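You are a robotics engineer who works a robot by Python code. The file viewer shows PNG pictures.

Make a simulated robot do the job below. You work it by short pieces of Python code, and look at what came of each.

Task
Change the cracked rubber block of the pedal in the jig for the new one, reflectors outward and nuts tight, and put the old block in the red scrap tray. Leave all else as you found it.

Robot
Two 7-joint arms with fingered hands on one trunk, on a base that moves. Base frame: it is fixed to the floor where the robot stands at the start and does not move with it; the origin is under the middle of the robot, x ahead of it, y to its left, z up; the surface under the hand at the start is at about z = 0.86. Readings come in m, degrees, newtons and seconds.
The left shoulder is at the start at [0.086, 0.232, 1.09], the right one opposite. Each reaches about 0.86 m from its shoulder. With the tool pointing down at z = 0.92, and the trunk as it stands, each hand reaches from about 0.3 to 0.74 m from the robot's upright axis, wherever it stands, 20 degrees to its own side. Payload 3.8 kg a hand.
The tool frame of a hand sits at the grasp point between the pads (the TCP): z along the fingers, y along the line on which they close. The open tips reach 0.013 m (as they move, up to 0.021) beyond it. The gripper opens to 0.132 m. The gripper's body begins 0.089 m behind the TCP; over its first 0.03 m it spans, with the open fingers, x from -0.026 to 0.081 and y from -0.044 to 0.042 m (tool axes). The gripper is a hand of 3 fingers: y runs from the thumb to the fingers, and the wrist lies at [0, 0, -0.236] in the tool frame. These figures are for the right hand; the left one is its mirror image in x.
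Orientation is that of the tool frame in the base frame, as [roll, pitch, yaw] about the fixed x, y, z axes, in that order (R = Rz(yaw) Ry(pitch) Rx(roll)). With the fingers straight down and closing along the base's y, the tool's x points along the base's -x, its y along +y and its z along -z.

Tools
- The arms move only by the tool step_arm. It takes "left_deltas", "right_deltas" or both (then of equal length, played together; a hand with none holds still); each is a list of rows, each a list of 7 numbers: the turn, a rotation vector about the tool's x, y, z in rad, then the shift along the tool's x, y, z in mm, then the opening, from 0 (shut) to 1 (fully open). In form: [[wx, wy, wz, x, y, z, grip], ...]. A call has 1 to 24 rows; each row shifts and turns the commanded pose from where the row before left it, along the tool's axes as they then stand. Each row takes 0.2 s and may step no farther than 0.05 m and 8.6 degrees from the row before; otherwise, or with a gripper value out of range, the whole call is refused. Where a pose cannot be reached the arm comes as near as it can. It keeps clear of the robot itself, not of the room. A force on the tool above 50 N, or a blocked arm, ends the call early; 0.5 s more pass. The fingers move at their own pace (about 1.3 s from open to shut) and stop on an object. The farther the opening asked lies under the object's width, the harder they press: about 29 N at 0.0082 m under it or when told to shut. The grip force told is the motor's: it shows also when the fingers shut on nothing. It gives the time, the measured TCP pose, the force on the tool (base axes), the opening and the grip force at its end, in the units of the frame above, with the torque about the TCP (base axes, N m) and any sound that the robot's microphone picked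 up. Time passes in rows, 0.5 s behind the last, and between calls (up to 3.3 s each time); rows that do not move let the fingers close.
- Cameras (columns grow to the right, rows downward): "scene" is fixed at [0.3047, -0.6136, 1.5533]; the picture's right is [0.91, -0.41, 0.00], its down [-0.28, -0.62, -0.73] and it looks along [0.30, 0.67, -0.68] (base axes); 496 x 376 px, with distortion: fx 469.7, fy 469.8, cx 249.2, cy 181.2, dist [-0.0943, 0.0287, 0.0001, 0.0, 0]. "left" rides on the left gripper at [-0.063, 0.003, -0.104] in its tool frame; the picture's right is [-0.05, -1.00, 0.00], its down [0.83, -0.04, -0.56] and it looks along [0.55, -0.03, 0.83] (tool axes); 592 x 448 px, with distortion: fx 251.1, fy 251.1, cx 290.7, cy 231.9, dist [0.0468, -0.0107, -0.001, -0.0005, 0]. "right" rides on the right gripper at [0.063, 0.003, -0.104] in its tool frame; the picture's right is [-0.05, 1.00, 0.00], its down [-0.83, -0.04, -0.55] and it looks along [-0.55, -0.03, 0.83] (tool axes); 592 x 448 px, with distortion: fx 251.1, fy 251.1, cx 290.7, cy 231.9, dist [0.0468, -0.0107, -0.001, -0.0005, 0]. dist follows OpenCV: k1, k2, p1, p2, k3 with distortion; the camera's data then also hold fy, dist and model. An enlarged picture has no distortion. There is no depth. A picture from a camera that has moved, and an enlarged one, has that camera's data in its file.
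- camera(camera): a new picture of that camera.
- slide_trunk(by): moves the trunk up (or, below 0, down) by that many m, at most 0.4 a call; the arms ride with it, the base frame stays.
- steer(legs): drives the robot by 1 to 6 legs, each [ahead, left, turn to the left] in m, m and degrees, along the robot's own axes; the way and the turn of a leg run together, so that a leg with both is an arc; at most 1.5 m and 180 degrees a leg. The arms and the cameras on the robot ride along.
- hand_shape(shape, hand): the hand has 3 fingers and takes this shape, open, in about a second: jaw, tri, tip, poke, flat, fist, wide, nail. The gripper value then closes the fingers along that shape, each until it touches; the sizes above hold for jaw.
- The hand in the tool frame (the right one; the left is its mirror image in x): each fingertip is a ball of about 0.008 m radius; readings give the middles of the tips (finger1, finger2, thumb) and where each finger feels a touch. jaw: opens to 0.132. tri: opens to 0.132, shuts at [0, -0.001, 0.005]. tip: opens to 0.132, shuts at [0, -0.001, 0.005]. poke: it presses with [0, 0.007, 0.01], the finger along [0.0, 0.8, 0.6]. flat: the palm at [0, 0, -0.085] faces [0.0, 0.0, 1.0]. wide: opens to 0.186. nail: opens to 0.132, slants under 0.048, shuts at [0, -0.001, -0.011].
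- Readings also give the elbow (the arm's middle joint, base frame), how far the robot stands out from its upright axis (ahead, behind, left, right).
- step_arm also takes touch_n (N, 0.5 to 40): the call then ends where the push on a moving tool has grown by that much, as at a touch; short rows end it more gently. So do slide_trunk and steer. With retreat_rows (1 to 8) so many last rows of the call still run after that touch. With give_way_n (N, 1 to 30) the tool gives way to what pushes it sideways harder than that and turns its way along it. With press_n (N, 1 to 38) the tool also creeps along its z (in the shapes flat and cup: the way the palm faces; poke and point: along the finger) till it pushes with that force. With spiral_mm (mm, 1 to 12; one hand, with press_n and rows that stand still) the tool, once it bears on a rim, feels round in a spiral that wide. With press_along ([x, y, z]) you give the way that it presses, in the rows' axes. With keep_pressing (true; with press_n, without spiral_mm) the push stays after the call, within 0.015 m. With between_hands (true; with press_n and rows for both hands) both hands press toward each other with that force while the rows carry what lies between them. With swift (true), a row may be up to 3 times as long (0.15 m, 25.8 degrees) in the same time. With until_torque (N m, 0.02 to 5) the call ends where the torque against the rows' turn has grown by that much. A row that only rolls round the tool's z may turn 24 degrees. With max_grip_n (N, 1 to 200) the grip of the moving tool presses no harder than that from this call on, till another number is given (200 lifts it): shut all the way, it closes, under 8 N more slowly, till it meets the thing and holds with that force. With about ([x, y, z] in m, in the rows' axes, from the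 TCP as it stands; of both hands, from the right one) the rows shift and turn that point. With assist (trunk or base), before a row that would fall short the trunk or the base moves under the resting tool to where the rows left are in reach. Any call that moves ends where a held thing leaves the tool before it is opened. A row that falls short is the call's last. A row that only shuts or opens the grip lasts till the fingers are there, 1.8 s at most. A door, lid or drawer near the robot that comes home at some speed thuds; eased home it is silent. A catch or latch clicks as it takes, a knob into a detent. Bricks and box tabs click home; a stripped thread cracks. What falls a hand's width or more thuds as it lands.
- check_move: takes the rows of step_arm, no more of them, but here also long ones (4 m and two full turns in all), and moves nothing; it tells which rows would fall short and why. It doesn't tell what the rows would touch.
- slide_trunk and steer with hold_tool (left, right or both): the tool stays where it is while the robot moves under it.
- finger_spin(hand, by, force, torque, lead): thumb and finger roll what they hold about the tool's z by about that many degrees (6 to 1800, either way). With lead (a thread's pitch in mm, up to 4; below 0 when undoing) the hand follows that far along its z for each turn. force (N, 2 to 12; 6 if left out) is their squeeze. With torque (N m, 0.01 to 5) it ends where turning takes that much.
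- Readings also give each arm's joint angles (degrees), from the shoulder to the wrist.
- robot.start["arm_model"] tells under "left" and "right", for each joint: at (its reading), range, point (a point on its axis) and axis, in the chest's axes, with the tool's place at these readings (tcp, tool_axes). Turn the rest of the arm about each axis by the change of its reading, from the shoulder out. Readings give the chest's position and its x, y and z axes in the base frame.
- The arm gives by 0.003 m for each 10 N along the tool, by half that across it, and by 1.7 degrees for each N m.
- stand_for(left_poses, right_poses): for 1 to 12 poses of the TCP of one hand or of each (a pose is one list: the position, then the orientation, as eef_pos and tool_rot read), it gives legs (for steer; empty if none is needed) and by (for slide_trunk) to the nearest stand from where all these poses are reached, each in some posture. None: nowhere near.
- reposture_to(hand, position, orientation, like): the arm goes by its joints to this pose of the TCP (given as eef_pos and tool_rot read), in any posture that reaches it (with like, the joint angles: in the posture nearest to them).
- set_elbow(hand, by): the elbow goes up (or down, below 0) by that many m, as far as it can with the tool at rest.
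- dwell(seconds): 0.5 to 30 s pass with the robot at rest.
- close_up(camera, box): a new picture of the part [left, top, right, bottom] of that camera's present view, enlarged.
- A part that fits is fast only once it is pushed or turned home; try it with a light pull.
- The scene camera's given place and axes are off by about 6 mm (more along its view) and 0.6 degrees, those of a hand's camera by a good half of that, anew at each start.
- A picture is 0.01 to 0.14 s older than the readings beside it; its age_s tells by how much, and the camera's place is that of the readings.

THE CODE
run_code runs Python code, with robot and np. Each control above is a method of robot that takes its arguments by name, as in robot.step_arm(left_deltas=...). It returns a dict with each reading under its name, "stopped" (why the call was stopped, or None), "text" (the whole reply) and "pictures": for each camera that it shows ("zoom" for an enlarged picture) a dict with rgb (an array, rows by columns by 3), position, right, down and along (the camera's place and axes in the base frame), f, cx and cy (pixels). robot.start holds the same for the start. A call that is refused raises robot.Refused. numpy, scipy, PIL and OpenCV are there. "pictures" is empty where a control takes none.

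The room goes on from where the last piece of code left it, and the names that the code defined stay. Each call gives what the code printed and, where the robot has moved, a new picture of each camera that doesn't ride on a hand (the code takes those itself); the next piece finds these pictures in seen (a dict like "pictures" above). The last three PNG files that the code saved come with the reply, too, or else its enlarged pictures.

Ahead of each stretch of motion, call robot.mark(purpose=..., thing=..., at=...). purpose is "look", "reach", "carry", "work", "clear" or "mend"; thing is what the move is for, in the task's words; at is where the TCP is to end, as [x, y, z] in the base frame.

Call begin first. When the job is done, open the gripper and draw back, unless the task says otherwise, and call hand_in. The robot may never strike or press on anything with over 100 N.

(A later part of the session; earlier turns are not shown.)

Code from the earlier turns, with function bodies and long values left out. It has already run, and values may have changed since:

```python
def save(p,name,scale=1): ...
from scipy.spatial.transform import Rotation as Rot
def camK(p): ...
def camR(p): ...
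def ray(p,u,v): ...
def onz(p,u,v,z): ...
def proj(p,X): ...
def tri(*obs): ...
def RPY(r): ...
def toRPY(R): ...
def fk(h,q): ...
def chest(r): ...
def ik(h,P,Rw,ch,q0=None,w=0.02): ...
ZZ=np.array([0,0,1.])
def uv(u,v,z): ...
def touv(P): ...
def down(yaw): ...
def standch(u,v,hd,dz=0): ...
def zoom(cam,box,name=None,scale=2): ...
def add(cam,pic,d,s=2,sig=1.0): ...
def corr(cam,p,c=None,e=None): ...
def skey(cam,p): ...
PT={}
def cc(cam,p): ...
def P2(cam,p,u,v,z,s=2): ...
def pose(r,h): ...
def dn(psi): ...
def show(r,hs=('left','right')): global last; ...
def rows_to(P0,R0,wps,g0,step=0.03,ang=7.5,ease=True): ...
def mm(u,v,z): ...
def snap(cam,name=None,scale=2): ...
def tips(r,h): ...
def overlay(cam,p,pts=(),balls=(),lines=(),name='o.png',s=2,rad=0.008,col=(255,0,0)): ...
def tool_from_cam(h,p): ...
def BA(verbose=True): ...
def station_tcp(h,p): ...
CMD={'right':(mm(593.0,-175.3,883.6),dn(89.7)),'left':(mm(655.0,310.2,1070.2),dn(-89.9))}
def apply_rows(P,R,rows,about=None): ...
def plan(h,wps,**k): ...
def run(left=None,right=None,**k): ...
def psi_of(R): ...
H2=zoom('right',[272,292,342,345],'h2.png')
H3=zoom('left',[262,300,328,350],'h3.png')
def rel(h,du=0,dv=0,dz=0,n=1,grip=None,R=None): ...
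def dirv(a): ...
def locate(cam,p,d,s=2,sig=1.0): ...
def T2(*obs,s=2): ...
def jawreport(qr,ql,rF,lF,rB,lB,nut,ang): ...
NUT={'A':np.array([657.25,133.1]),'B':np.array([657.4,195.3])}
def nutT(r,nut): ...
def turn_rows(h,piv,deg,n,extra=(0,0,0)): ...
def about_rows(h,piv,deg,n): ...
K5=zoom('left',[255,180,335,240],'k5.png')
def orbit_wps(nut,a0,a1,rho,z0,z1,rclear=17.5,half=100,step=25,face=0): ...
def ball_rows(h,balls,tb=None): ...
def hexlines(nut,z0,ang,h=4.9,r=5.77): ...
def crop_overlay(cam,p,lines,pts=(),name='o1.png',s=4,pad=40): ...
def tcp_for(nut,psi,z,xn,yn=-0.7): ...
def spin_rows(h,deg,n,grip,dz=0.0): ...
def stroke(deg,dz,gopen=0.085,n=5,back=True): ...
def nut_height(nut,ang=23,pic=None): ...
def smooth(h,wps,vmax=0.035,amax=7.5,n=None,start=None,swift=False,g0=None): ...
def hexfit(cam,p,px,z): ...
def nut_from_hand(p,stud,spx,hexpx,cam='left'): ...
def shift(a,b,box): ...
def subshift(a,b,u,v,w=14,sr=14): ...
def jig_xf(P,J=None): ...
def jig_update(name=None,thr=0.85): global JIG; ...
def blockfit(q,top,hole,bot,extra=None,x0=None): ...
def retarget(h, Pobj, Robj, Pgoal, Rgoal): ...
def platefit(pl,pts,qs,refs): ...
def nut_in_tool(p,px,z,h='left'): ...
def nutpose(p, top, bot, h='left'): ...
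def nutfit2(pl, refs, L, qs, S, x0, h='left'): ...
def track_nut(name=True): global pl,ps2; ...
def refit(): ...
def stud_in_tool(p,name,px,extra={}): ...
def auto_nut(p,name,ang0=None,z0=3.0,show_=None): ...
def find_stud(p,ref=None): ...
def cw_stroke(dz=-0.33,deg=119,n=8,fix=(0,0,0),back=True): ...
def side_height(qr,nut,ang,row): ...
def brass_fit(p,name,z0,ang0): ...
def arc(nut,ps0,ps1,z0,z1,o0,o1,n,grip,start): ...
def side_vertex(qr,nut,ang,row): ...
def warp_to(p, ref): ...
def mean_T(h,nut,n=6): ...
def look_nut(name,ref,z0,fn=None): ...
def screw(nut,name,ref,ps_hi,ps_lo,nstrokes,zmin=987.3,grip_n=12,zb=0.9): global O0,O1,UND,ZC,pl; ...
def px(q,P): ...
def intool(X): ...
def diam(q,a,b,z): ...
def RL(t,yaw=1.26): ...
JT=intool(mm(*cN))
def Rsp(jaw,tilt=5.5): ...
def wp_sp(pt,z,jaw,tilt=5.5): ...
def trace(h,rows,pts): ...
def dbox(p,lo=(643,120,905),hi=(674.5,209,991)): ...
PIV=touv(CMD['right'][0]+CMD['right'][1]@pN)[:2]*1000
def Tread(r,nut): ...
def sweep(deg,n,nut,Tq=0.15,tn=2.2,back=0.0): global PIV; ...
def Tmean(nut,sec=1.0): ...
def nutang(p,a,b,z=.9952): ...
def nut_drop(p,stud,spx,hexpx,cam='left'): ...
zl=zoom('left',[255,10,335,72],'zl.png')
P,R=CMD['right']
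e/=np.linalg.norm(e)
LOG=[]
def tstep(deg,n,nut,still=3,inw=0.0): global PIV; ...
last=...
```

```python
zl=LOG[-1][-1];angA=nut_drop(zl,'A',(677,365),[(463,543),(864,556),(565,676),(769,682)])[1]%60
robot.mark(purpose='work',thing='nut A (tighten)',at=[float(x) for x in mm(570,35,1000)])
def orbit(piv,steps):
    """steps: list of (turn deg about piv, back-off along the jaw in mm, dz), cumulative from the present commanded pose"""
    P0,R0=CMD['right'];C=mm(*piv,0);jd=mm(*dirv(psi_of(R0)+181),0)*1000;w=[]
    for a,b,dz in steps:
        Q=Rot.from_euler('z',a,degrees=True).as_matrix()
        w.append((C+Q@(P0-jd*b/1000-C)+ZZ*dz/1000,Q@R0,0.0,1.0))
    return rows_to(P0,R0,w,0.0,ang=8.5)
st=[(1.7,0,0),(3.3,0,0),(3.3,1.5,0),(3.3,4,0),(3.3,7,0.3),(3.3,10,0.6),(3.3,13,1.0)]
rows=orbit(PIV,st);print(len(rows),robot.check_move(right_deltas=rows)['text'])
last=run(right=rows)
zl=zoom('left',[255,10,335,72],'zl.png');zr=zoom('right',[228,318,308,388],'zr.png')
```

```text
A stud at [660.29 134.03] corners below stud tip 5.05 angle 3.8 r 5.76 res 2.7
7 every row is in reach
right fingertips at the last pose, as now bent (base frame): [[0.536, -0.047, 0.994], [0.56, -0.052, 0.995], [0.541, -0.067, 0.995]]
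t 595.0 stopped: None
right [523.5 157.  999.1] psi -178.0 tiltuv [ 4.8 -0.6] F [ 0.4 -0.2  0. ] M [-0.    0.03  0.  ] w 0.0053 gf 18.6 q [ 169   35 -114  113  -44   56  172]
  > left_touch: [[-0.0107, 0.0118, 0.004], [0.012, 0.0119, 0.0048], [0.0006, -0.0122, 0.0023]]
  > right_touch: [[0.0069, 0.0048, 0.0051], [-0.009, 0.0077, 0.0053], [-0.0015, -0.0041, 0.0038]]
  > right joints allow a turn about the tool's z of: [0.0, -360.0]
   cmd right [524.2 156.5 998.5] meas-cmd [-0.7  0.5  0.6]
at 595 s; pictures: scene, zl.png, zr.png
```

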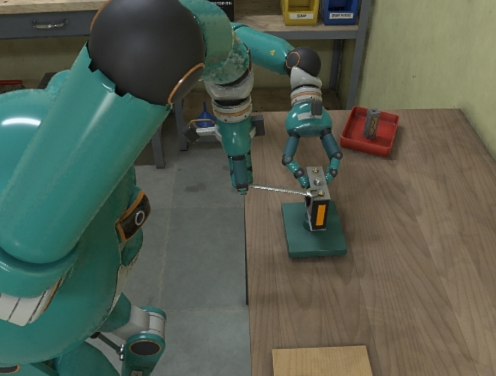

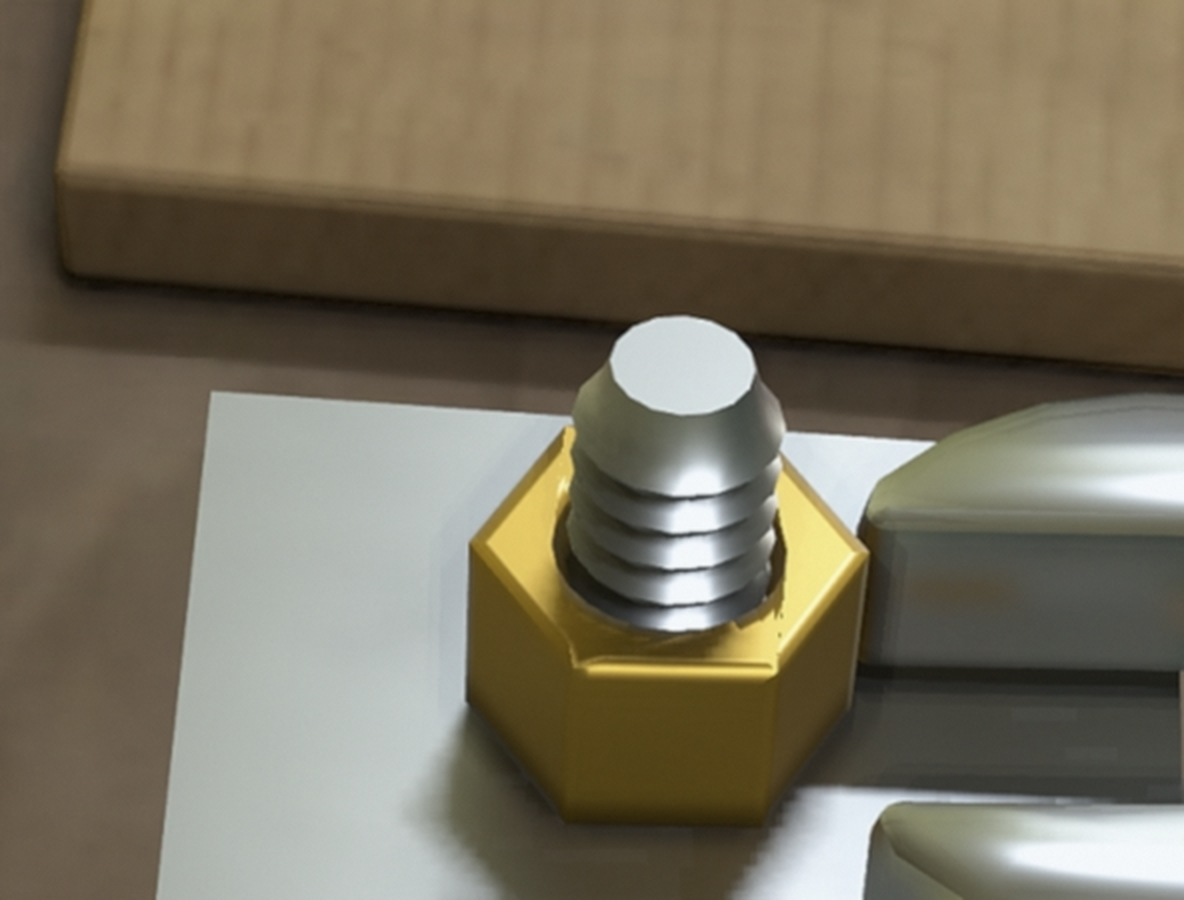

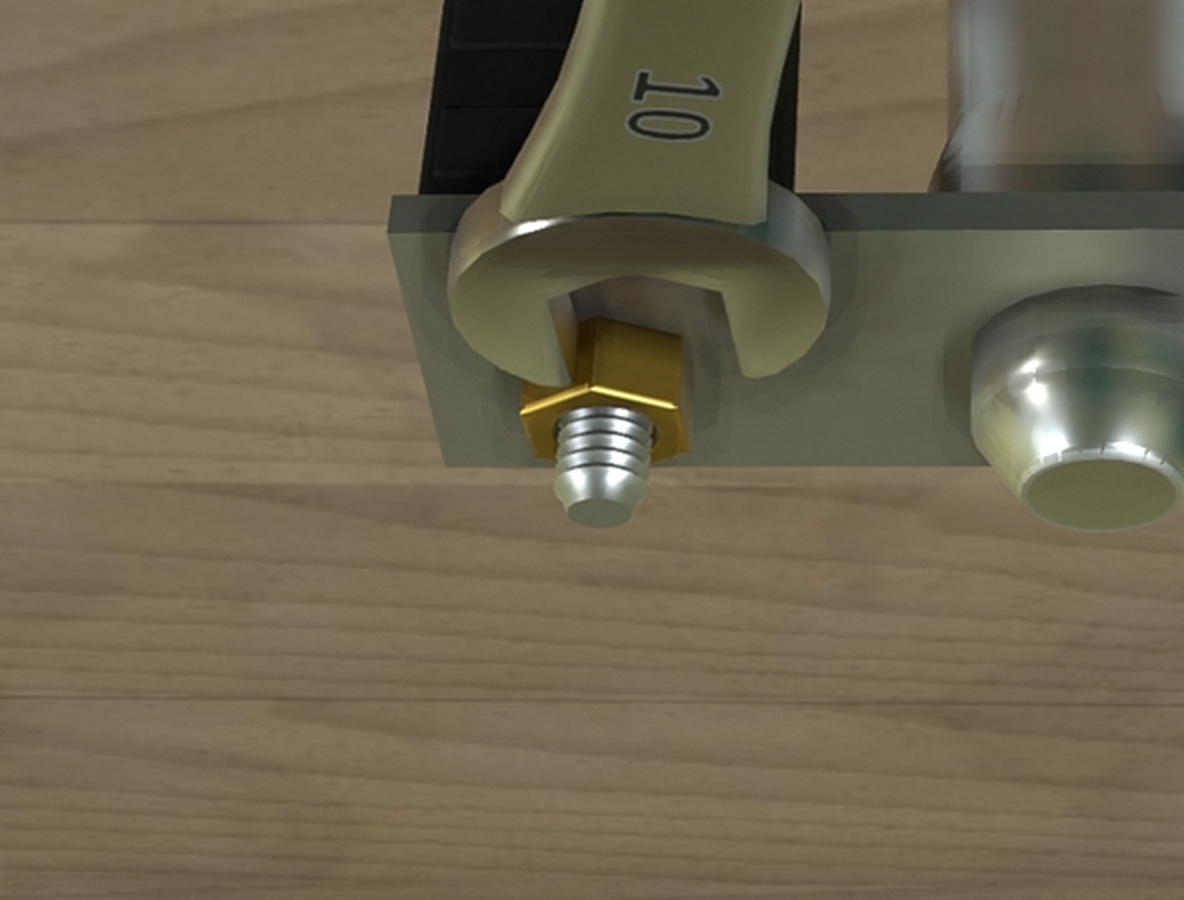

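```python
zl=zoom('left',[275,15,365,83],'zl.png')
```

```text
at 595 s; pictures: zl.png
```

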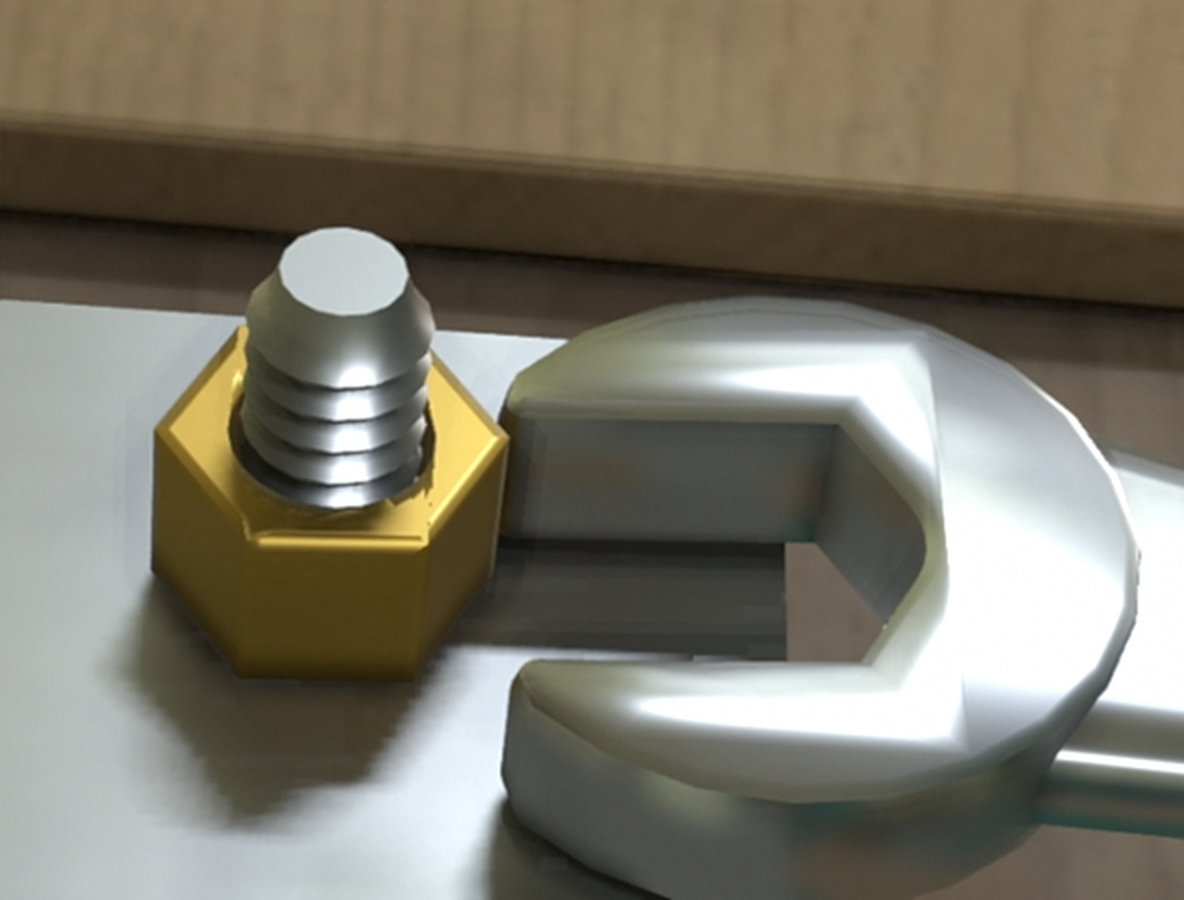

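```python
PT['cAp']=mm(673.95,120.95,990.6)
zl3=zoom('left',[215,15,375,255],'zl3.png')
ql2=locate('left',zl,{'sA':(343,270)})
qr=locate('right',zr,{'sA':(600,513),'dome':(1101,493),'cAn':(387,232),'cAp':(445,467)})
def jaw_state(qr,ql,rR,lR,rL,lL,pic_r,nut,ang):
    """roots: R = picture-left root in the right camera, L = the other one"""
    global JT,JD
    a,ea=T2((qr,*rR),(ql,*lR));b,eb=T2((qr,*rL),(ql,*lL));m=(a+b)/2
    jd=np.degrees(np.arctan2(*(a-b)[1::-1]))+88.5;c=m+np.r_[3.0*dirv(jd),0]
    Pr,Rr=station_tcp('right',pic_r);JT=Rr.T@(mm(*c)-Pr)*1000;JD=(jd-psi_of(Rr))%360
    d=np.array(nut)-c[:2]
    print('roots',a.round(2),ea,b.round(2),eb,'jaw dir',round(jd,1),'JT',JT.round(1),'JD',round(JD,1))
    print('to go along',(d@dirv(ang)).round(2),'left',(d@dirv(ang+90)).round(2),'top z',m[2].round(2),'true-cmd',(touv(Pr-CMD['right'][0])*1000).round(1))
    return c,Pr,Rr
c,Pr,Rr=jaw_state(qr,ql2,(547,298),(838,422),(722,293),(868,661),zr,NUT['A'],3)
```

```text
locate left 0.12 [-0.97  0.12  0.41]
  locate right 1.33 [-0.38  0.72 -0.16]
roots [642.9  130.84 995.22] [0.02, 0.02] [642.02 141.44 995.25] [0.14, 0.14] jaw dir 3.2 JT [-121.   -25.    14.3] JD 181.2
to go along 13.71 left -3.88 top z 995.23 true-cmd [-1.3  0.6  0.8]
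at 595 s; pictures: zl3.png
```

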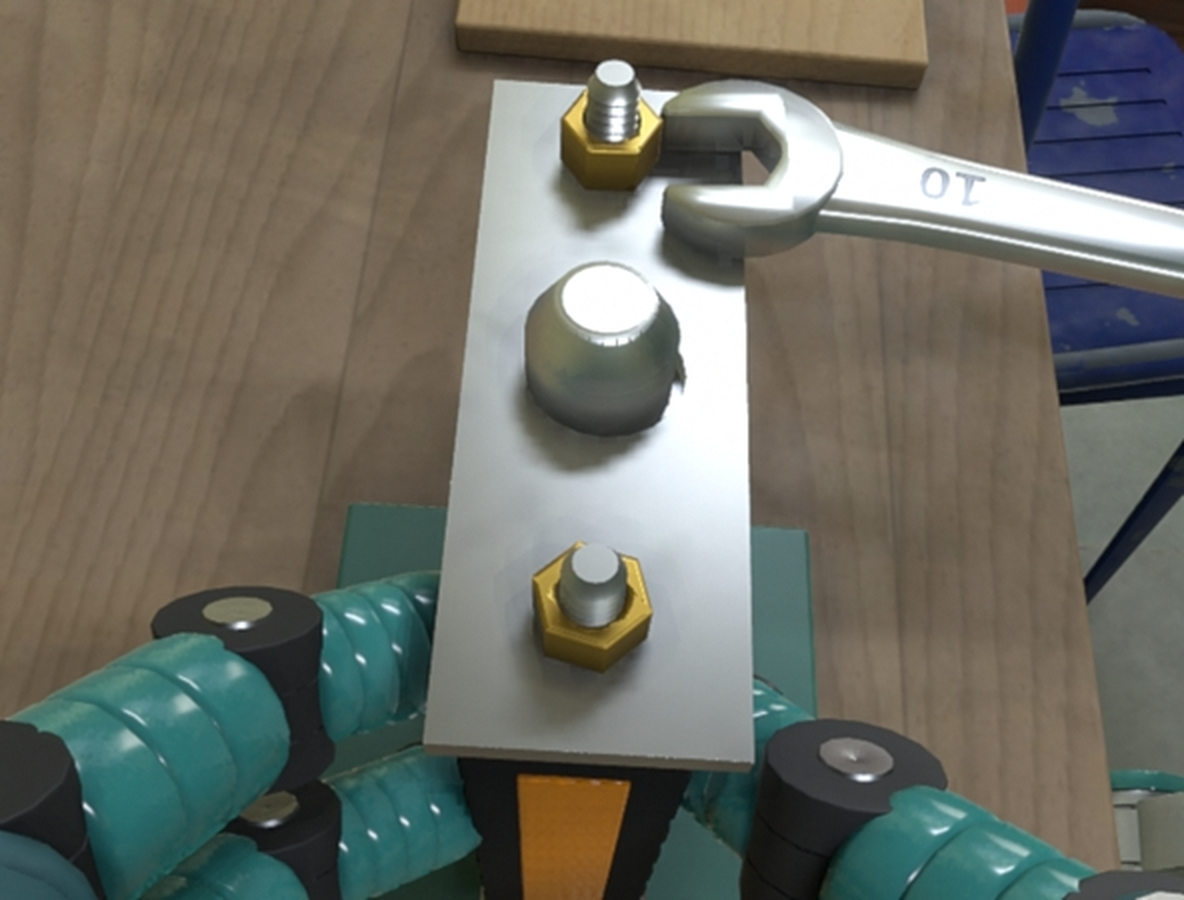

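```python
def wp_j(pt,z,jaw,err=(0,0,0)):
    R0=CMD['right'][1];a=(jaw-JD-psi_of(R0)+180)%360-180
    R=Rot.from_euler('z',a,degrees=True).as_matrix()@R0;P=mm(*pt,z)-R@JT/1000-mm(*err)
    return (*(touv(P)*1000),(jaw-JD+210)%360-210,0.0,R)
A_=NUT['A']
W=[wp_j(A_-17*dirv(12)+2*dirv(102),997.5,12,(-1.2,0.5,0.6)),wp_j(A_-17*dirv(30),998,30,(-0.8,0,0)),wp_j(A_-16.5*dirv(48),998,48,(-0.4,-0.5,-0.6)),wp_j(A_-14.5*dirv(63.8),996.8,63.8,(0,-1,-1))]
for w in W: print(np.round(w[:4],1))
rows=smooth('right',W,vmax=0.012,amax=5)
t=trace('right',rows,[JT])[:,0];print(len(rows),np.linalg.norm(t[:,:2]-A_,axis=1).round(1))
print(robot.check_move(right_deltas=rows)['text'])
last=run(right=rows)
zl=zoom('left',[265,5,355,73],'zl.png');zr=zoom('right',[228,318,308,388],'zr.png')
```

```text
[ 519.2  132.9 1000.5 -169.2]
[ 526.6   88.  1001.6 -151.2]
[ 547.1   49.8 1002.2 -133.2]
[ 574.6   24.6 1001.4 -117.4]
17 [13.1 13.9 15.2 16.  15.9 15.8 15.9 16.3 16.6 16.4 16.1 15.8 15.4 14.7 14.1 13.7 13.6]
every row is in reach
right fingertips at the last pose, as now bent (base frame): [[0.526, -0.201, 0.997], [0.542, -0.183, 0.998], [0.546, -0.207, 0.999]]
t 598.8 stopped: None
right [ 574.9   23.6 1002.2] psi -117.6 tiltuv [2.8 3.8] F [-0.2  0.1 -0.4] M [-0.    0.01 -0.01] w 0.0053 gf 18.1 q [145  66 -96 122 -63  74 107]
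  > left_touch: [[-0.0106, 0.0121, 0.004], [0.0122, 0.0126, 0.0051], [0.0003, -0.0119, 0.0032]]
  > right_touch: [[0.0074, 0.0049, 0.0056], [-0.009, 0.0077, 0.0055], [-0.0009, -0.004, 0.0036]]
  > right joints allow a turn about the tool's z of: [80.0, -290.0]
   cmd right [ 574.6   24.6 1001.4] meas-cmd [ 0.3 -1.   0.8]
at 599 s; pictures: scene, zl.png, zr.png
```

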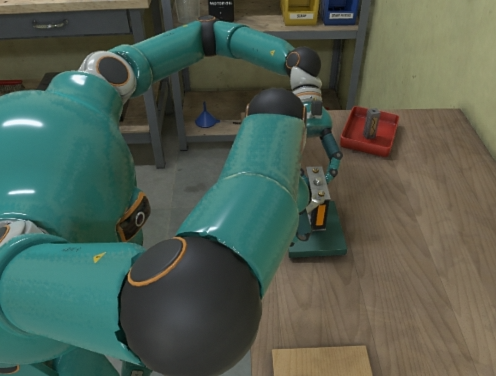

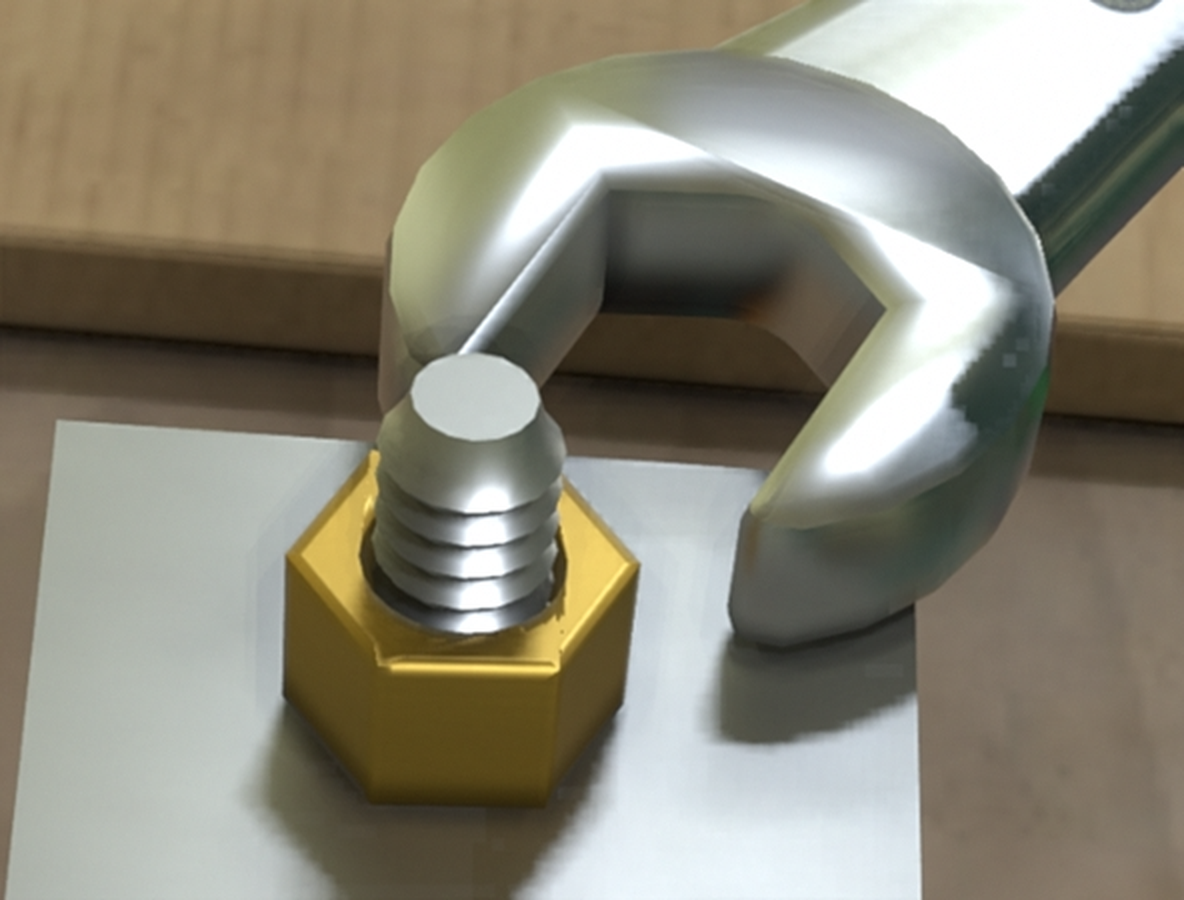

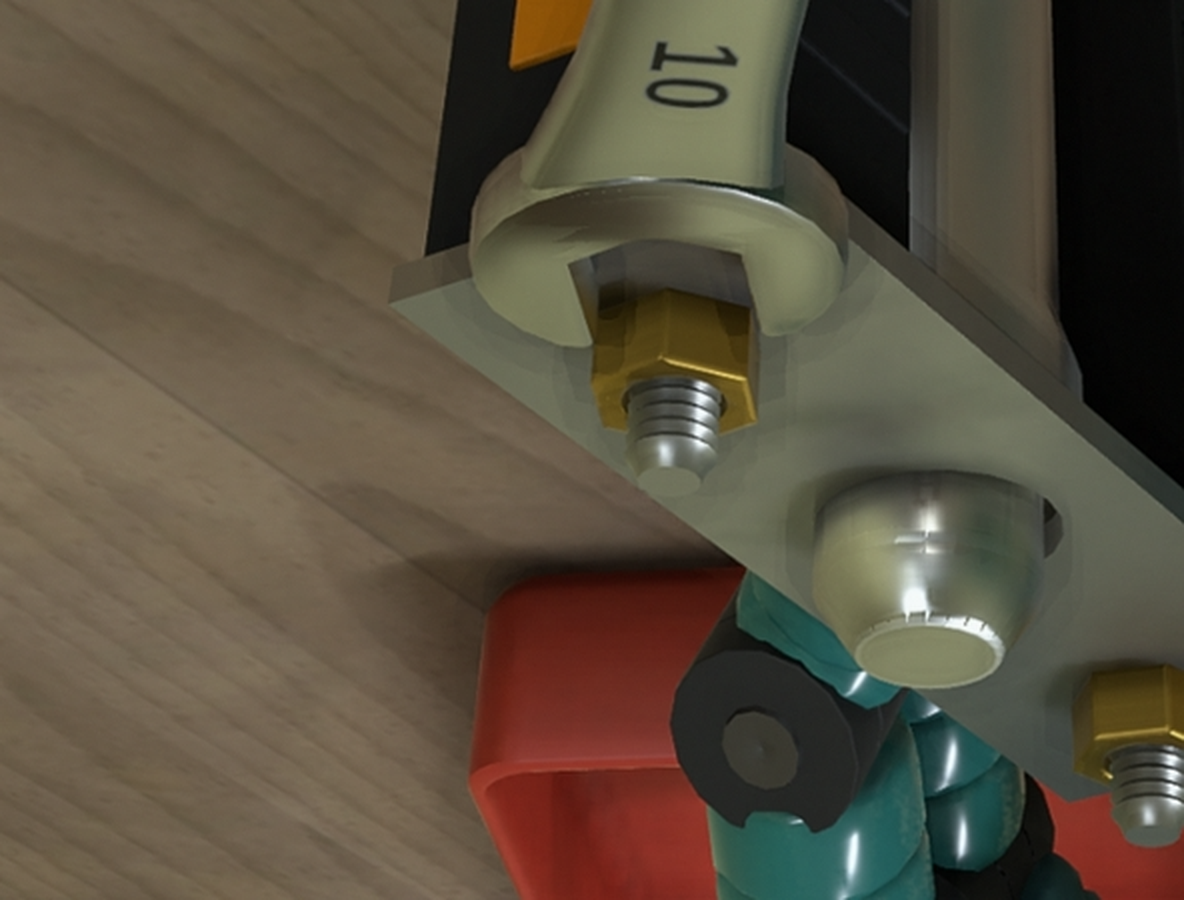

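```python
ql2=locate('left',zl,{'sA':(475,396),'cAp':(57,420)})
qr=locate('right',zr,{'sA':(668,480),'dome':(928,656),'cAp':(389,301),'sB':(1154,833)})
c,Pr,Rr=jaw_state(qr,ql2,(568,264),(607,186),(742,254),(888,309),zr,NUT['A'],63.8)
t2=T2((qr,772,335),(ql2,751,511))[0];d=t2[:2]-A_;print('left tip',(d@dirv(63.8)).round(2),(d@dirv(153.8)).round(2),t2[2].round(2))
```

```text
locate left 1.5 [-0.72  0.74  0.93]
  locate right 1.47 [-1.04  0.68 -1.04]
roots [655.32 115.13 995.69] [0.06, 0.06] [645.68 119.71 995.4 ] [0.03, 0.03] jaw dir 63.1 JT [-121.4  -24.    16.8] JD 180.8
to go along 15.02 left -0.95 top z 995.55 true-cmd [-1.1 -1.5  0.7]
left tip -7.37 6.85 994.93
at 599 s; pictures: none, as the robot has not moved
```

```python
d=3.8*dirv(63.8)-1.1*dirv(153.8)
last=run(right=rel('right',*d,-1.0,3))
zl=zoom('left',[265,5,355,73],'zl.png');zr=zoom('right',[228,318,308,388],'zr.png')
```

```text
t 599.6 stopped: None
right [ 577.2   26.7 1002.9] psi -117.7 tiltuv [2.9 3.8] F [ 0.3  0.2 -0.4] M [-0.03  0.08 -0.01] w 0.0053 gf 17.5 q [145  65 -96 121 -63  74 107]
  > left_touch: [[-0.0108, 0.0116, 0.0036], [0.0119, 0.0127, 0.0046], [-0.0006, -0.0126, 0.0022]]
  > right_touch: [[0.0066, 0.0051, 0.0051], [-0.0092, 0.0075, 0.0048], [-0.0006, -0.0045, 0.0038]]
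  > right joints allow a turn about the tool's z of: [80.0, -290.0]
   cmd right [ 577.3   27.5 1000.4] meas-cmd [-0.1 -0.8  2.5]
at 600 s; pictures: scene, zl.png, zr.png
```

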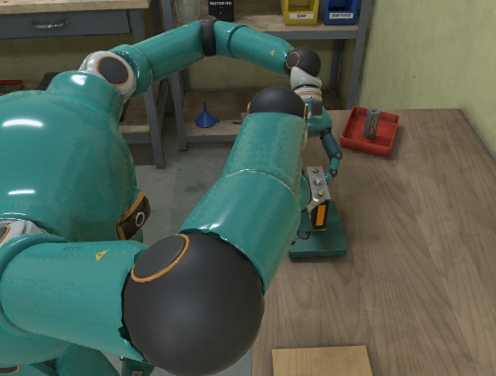

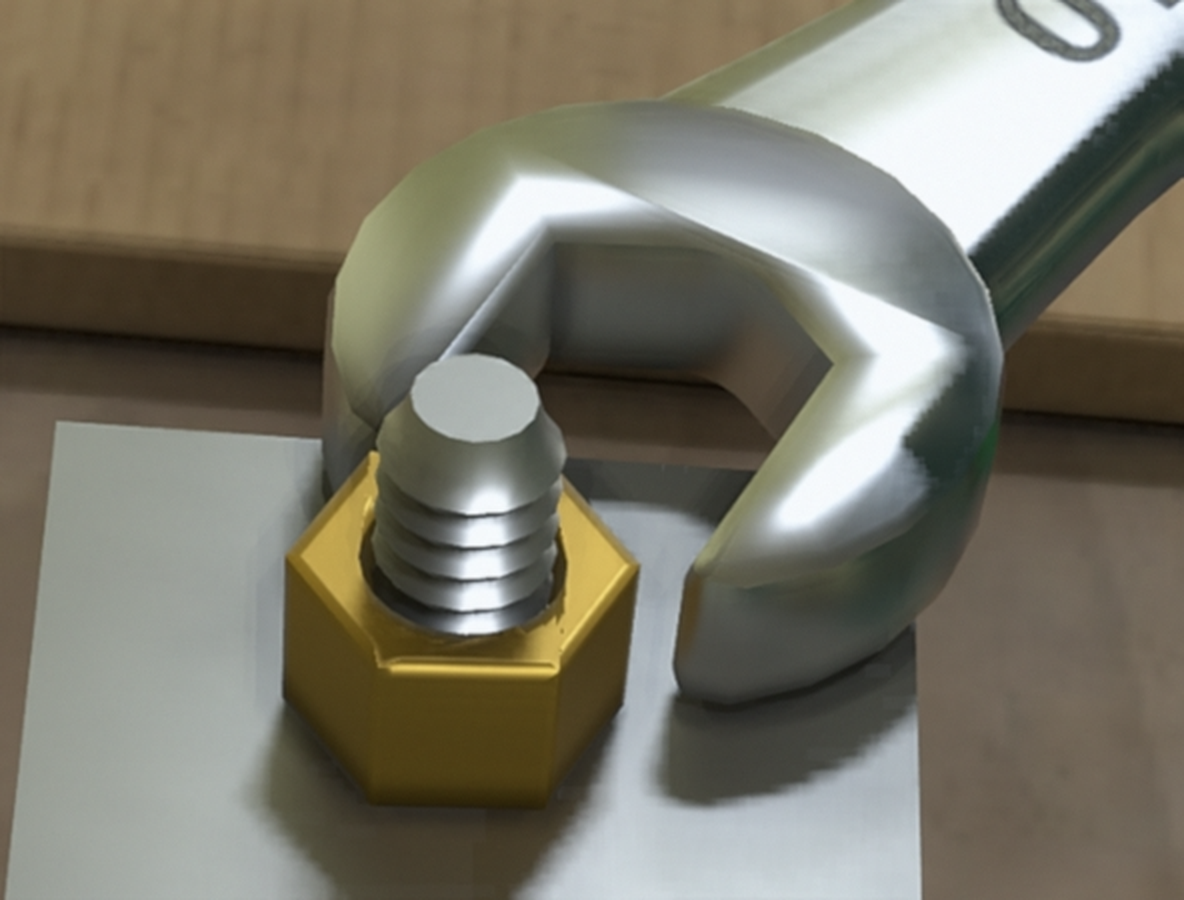

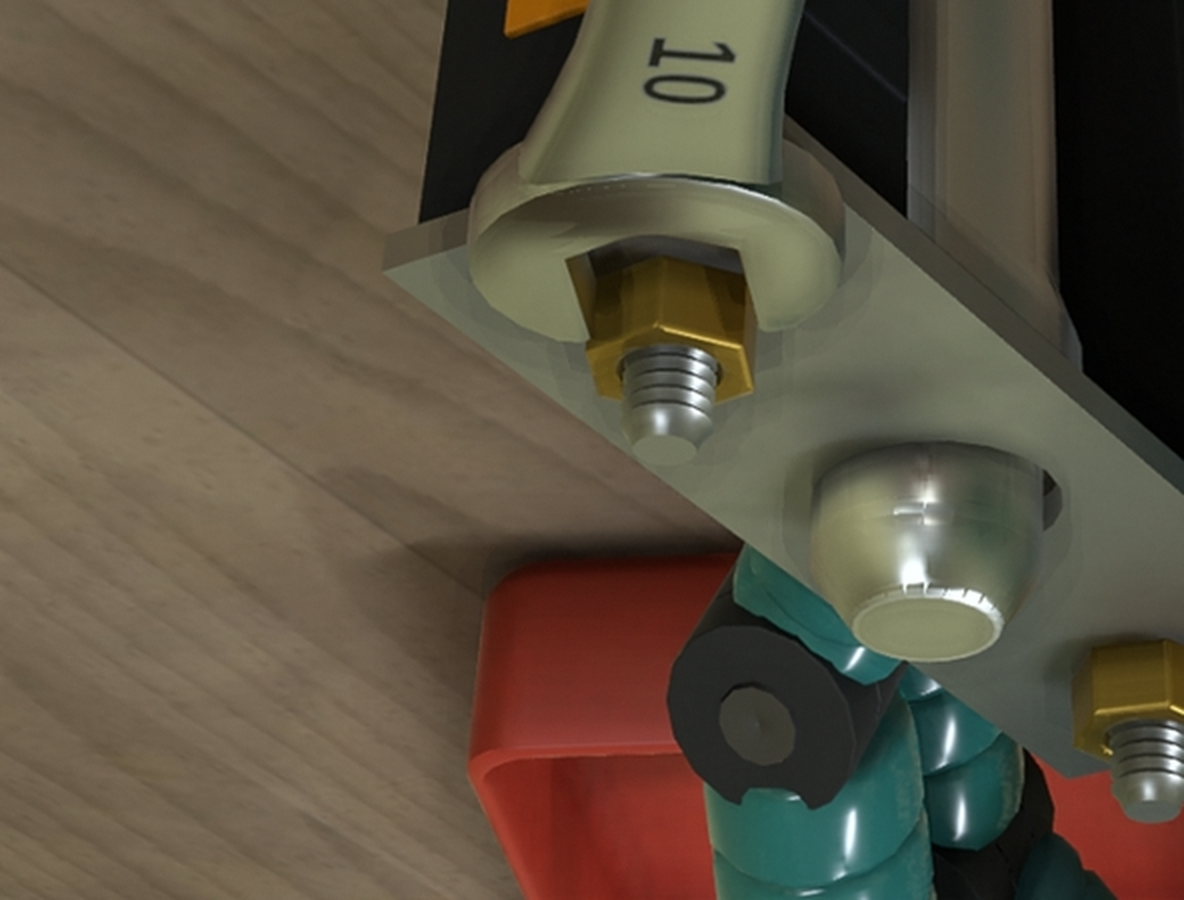

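```python
ql2=locate('left',zl,{'sA':(475,397),'cAp':(57,421)})
qr=locate('right',zr,{'sA':(663,449),'dome':(927,629),'cAp':(383,269),'sB':(1154,809)})
c,Pr,Rr=jaw_state(qr,ql2,(565,260),(553,240),(739,249),(834,363),zr,NUT['A'],63.8)
t2=T2((qr,769,330),(ql2,694,570))[0];d=t2[:2]-A_;print('left tip',(d@dirv(63.8)).round(2),(d@dirv(153.8)).round(2),t2[2].round(2))
```

```text
locate left 1.5 [-0.69  0.67  0.96]
  locate right 1.71 [-1.05  0.35 -0.34]
roots [657.09 118.08 995.72] [0.02, 0.02] [647.47 122.59 995.41] [0.02, 0.02] jaw dir 63.3 JT [-121.1  -24.1   17. ] JD 181.0
to go along 11.62 left -0.66 top z 995.56 true-cmd [-2.  -1.2  1.8]
left tip -3.97 6.52 994.91
at 600 s; pictures: none, as the robot has not moved
```

```python
d=1.0*dirv(63.8)-0.9*dirv(153.8);e=6.5*dirv(63.8)
last=run(right=rel('right',*d,-1.0,1)+rel('right',*e,-1.0,5))
zl=zoom('left',[265,5,355,73],'zl.png');zr=zoom('right',[228,318,308,388],'zr.png')
```

```text
t 601.1 stopped: None
right [ 580.7   34.4 1000.3] psi -117.7 tiltuv [2.9 3.8] F [ 0.8  0.1 -0.8] M [-0.01  0.05 -0.02] w 0.0053 gf 18.3 q [145  64 -96 120 -63  74 108]
  > left_touch: [[-0.011, 0.0119, 0.0042], [0.0116, 0.0114, 0.0051], [0.0002, -0.0117, 0.0032]]
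  > right_touch: [[0.0067, 0.0048, 0.0051], [-0.0091, 0.0081, 0.0056], [-0.0002, -0.0039, 0.0034]]
  > right joints allow a turn about the tool's z of: [80.0, -290.0]
   cmd right [581.4  33.8 998.4] meas-cmd [-0.7  0.5  1.9]
at 601 s; pictures: scene, zl.png, zr.png
```

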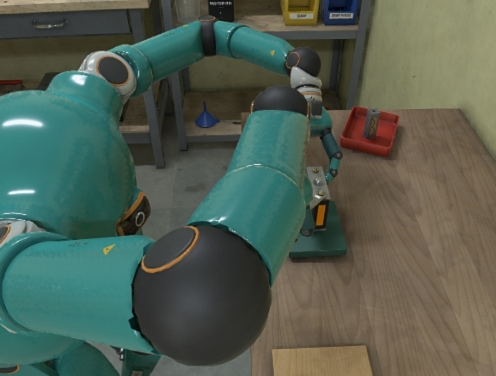

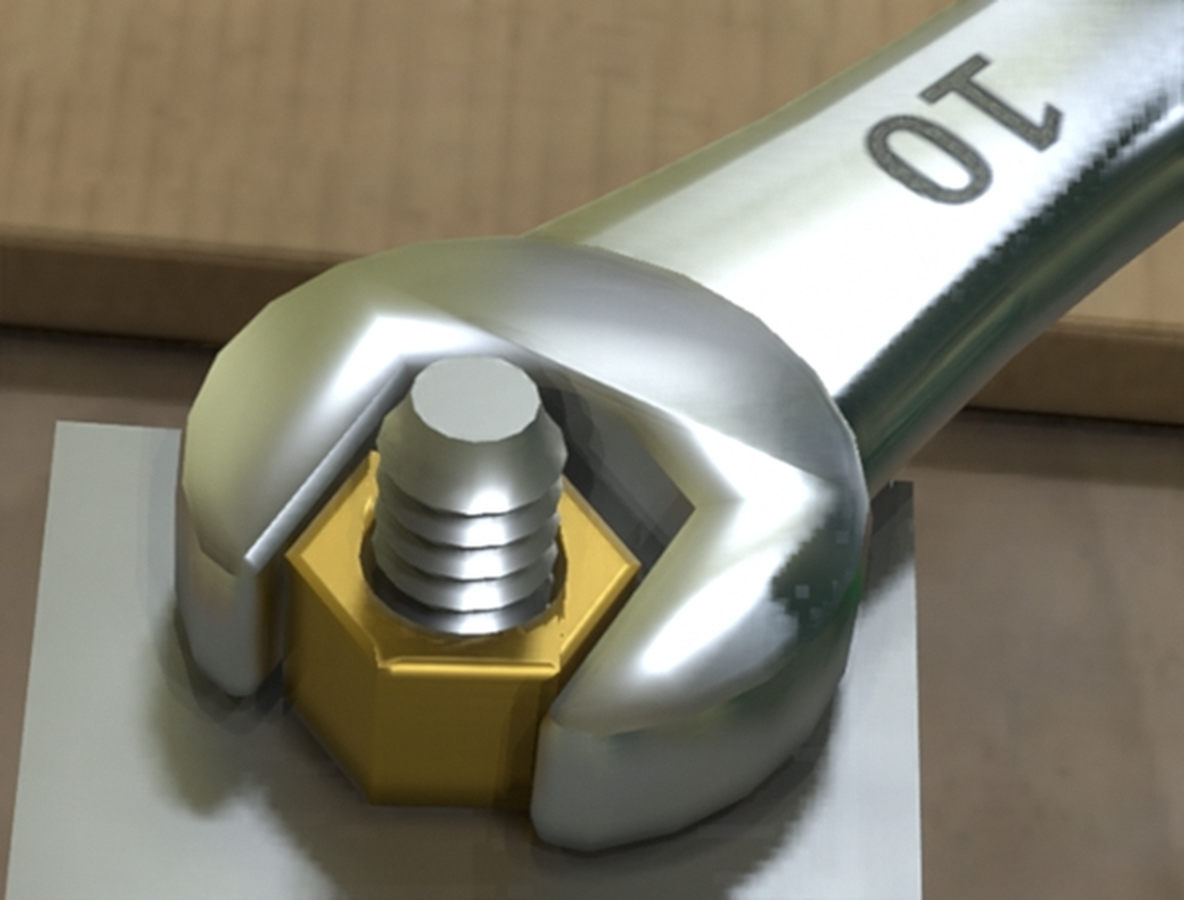

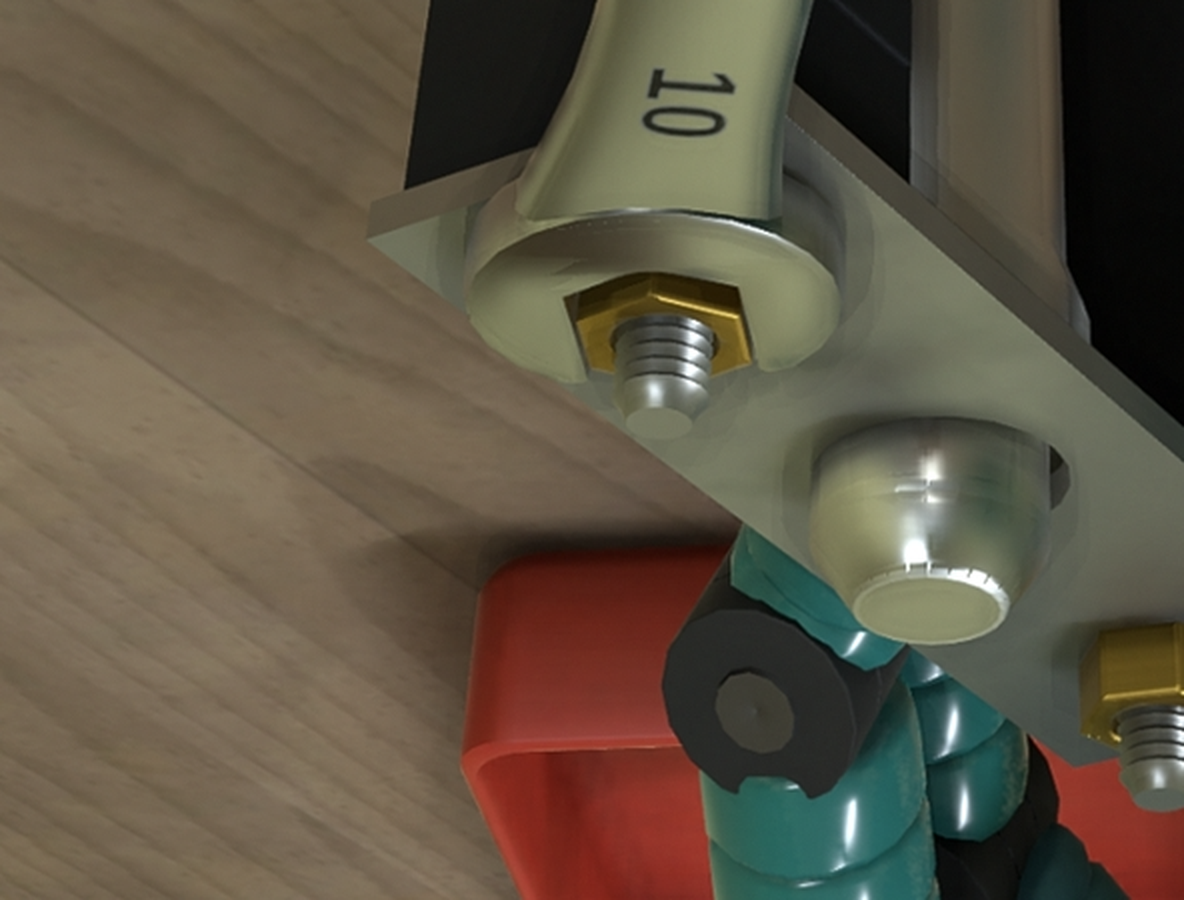

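```python
ql2=locate('left',zl,{'sA':(475,398),'cAp':(57,421)})
qr=locate('right',zr,{'sA':(658,422),'dome':(931,610),'cAp':(367,237),'sB':(1160,797)})
a=T2((qr,738,287),(ql2,694,510))[0];d=A_-a[:2];togo=d@dirv(63.8)-3.0;print('to go',togo.round(2),a.round(2))
Pr,Rr=station_tcp('right',zr);pN=Rr.T@(mm(*(A_-togo*dirv(63.8)),994)-Pr);print((pN*1000).round(1))
last=run(right=rel('right',*(min(togo,4)-0.3)*dirv(63.8),-0.5,3)+rel('right',n=4))
print('baseline',Tread(last,NUT['A']))
PIV=touv(CMD['right'][0]+CMD['right'][1]@pN)[:2]*1000;print(PIV)
LOG=[]
for i,(d_,n_) in enumerate([(-4,4),(-2,2),(-2,2),(-2,2),(-2,2),(-2,2)]):
    last,T=tstep(d_,n_,NUT['A'])
    if T>0.38 or last['stopped']: break
save(LOG[-1][-1],'zl.png',2);zr=zoom('right',[228,318,308,388],'zr.png')
```

```text
locate left 1.28 [-0.62  0.72  0.87]
  locate right 1.76 [-0.28  0.68 -0.07]
to go 3.2 [651.97 129.88 995.17]
[-122.2  -24.1   16.6]
t 602.6 stopped: None
right [583.7  35.3 998.1] psi -117.6 tiltuv [2.7 3.7] F [-1.5 -1.2 -0.2] M [-0.02 -0.01  0.  ] w 0.0053 gf 17.8 q [145  63 -96 120 -63  74 108]
  > left_mean force: [0.9, 1.75, 4.03]
  > left_touch: [[-0.0118, 0.0114, 0.0033], [0.0122, 0.0119, 0.0054], [0.0007, -0.0123, 0.003]]
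  > right_mean force: [-1.47, -0.86, 0.01]
  > right_touch: [[0.0063, 0.0046, 0.0056], [-0.0089, 0.0078, 0.0044], [-0.0015, -0.0039, 0.0039]]
  > right joints allow a turn about the tool's z of: [80.0, -290.0]
   cmd right [582.7  36.4 997.9] meas-cmd [ 1.  -1.2  0.2]
baseline (0.0026930625755418186, 0.0, 1.702946281466547)
[660.8884 134.6271]
psi cmd -121.4 meas -121.7  FxL 0.095 Mz 0.030 radial 1.0  leftF [-0.2  2.3  4.8] [0.0, -0.04, -0.01] q1,q7 145.5 113.3 None []
psi cmd -123.4 meas -123.5  FxL 0.228 Mz 0.040 radial 0.7  leftF [-0.4  2.3  4.4] [-0.01, -0.02, 0.04] q1,q7 145.9 115.9 None []
psi cmd -125.4 meas -125.3  FxL 0.169 Mz 0.020 radial 2.5  leftF [0.1 2.5 4. ] [-0.02, 0.01, 0.02] q1,q7 146.3 118.4 None []
psi cmd -127.4 meas -127.8  FxL 0.219 Mz -0.010 radial 0.2  leftF [-0.2  2.5  4.3] [-0.02, 0.01, -0.02] q1,q7 147.5 122.1 None []
psi cmd -129.4 meas -129.7  FxL 0.266 Mz 0.020 radial 1.3  leftF [-0.   2.3  3.9] [-0.01, -0.05, -0.02] q1,q7 147.8 124.4 None []
psi cmd -131.4 meas -131.8  FxL 0.218 Mz -0.010 radial 0.4  leftF [-0.1  1.9  4.5] [-0.02, -0.03, 0.0] q1,q7 148.3 127.3 None []
at 610 s; pictures: scene, zl.png, zr.png
```

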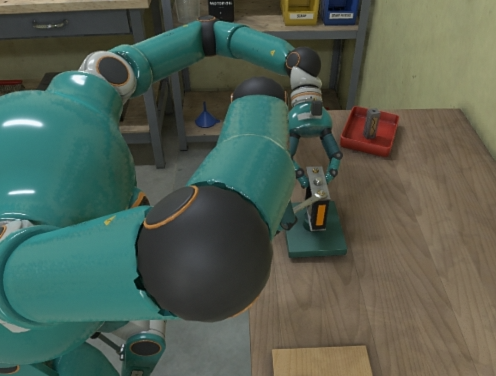

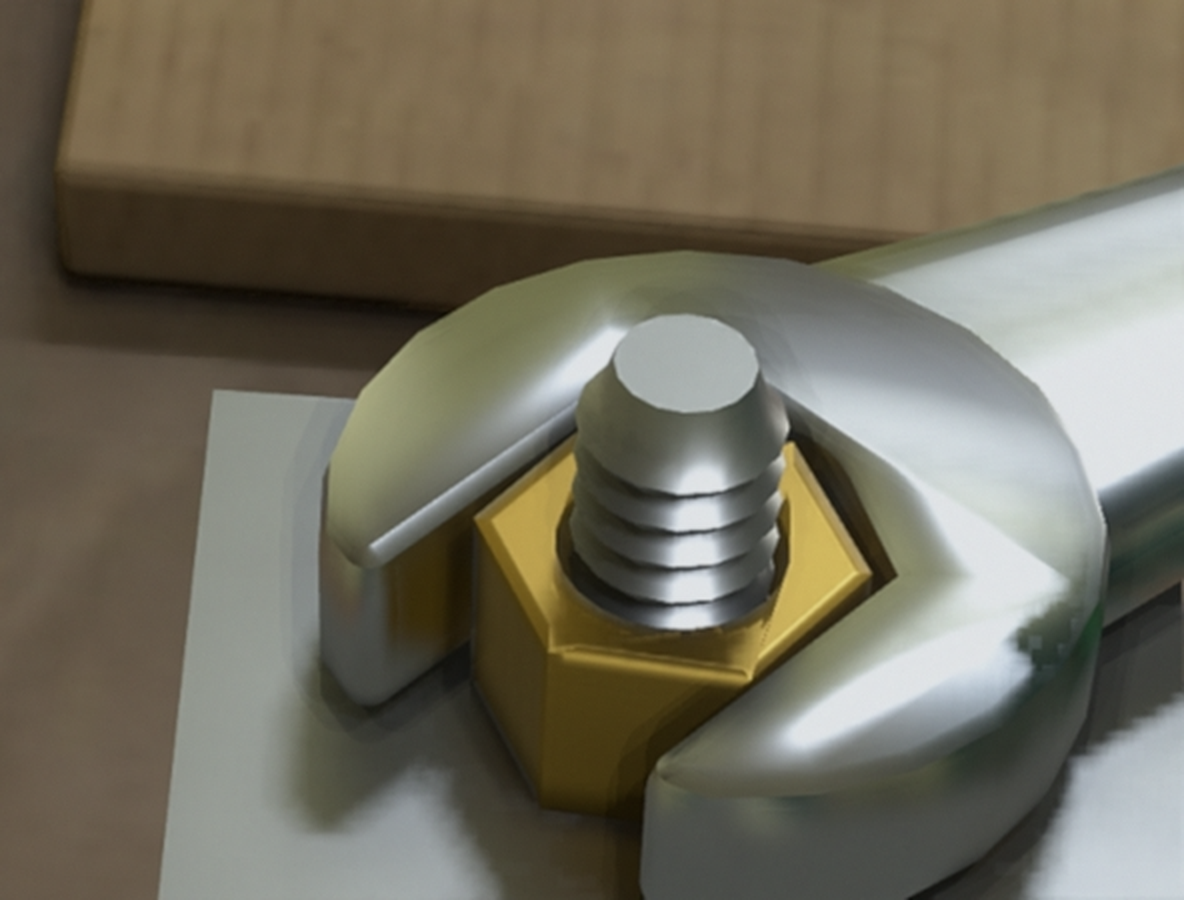

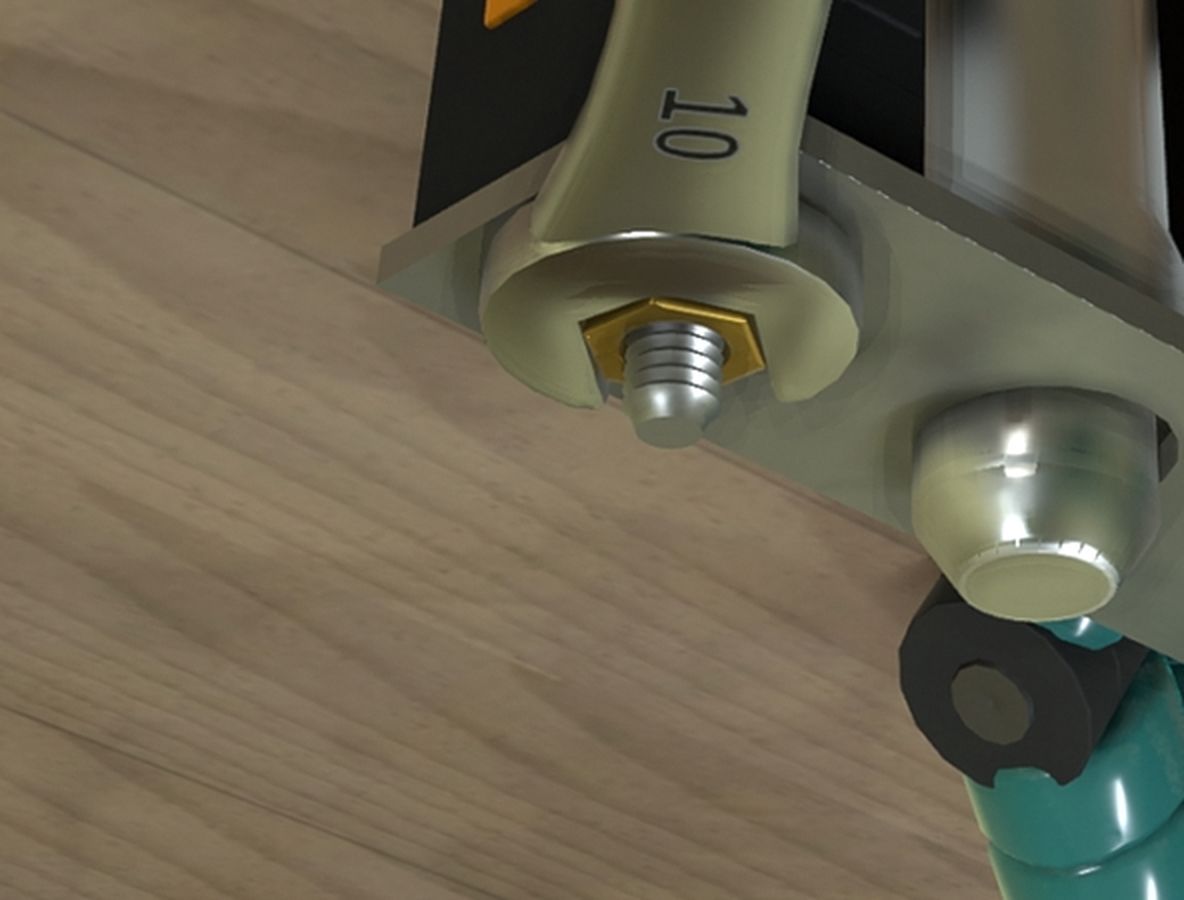

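```python
r,t=Tmean(NUT['A'],1.5)
last=sweep(-20,18,NUT['A'],Tq=0.25,tn=3.5)
r,t=Tmean(NUT['A'],1.5)
zl=zoom('left',[255,10,335,72],'zl.png')
```

```text
mean: FxL 0.293 Mz -0.010 radial -0.5 left [-0.27  2.09  4.14] [-0.02, 0.03, -0.02]
t 613.0 psi cmd -137.8 meas -137.8  FxL -0.016 Mz 0.060 radial 3.9  leftF [1.1 1.4 0.5] [-0.01, 0.0, 0.01] gf 18.2 stopped in row 7 (right hand): the force on the tool changed by as much as was asked; the commanded pose now lies on the row's line, as far along as the tool got []
   mean: FxL 0.089 Mz 0.040 radial 3.4 left [0.53 1.02 0.4 ] [-0.02, -0.02, -0.01]
at 614 s; pictures: scene, zl.png
```

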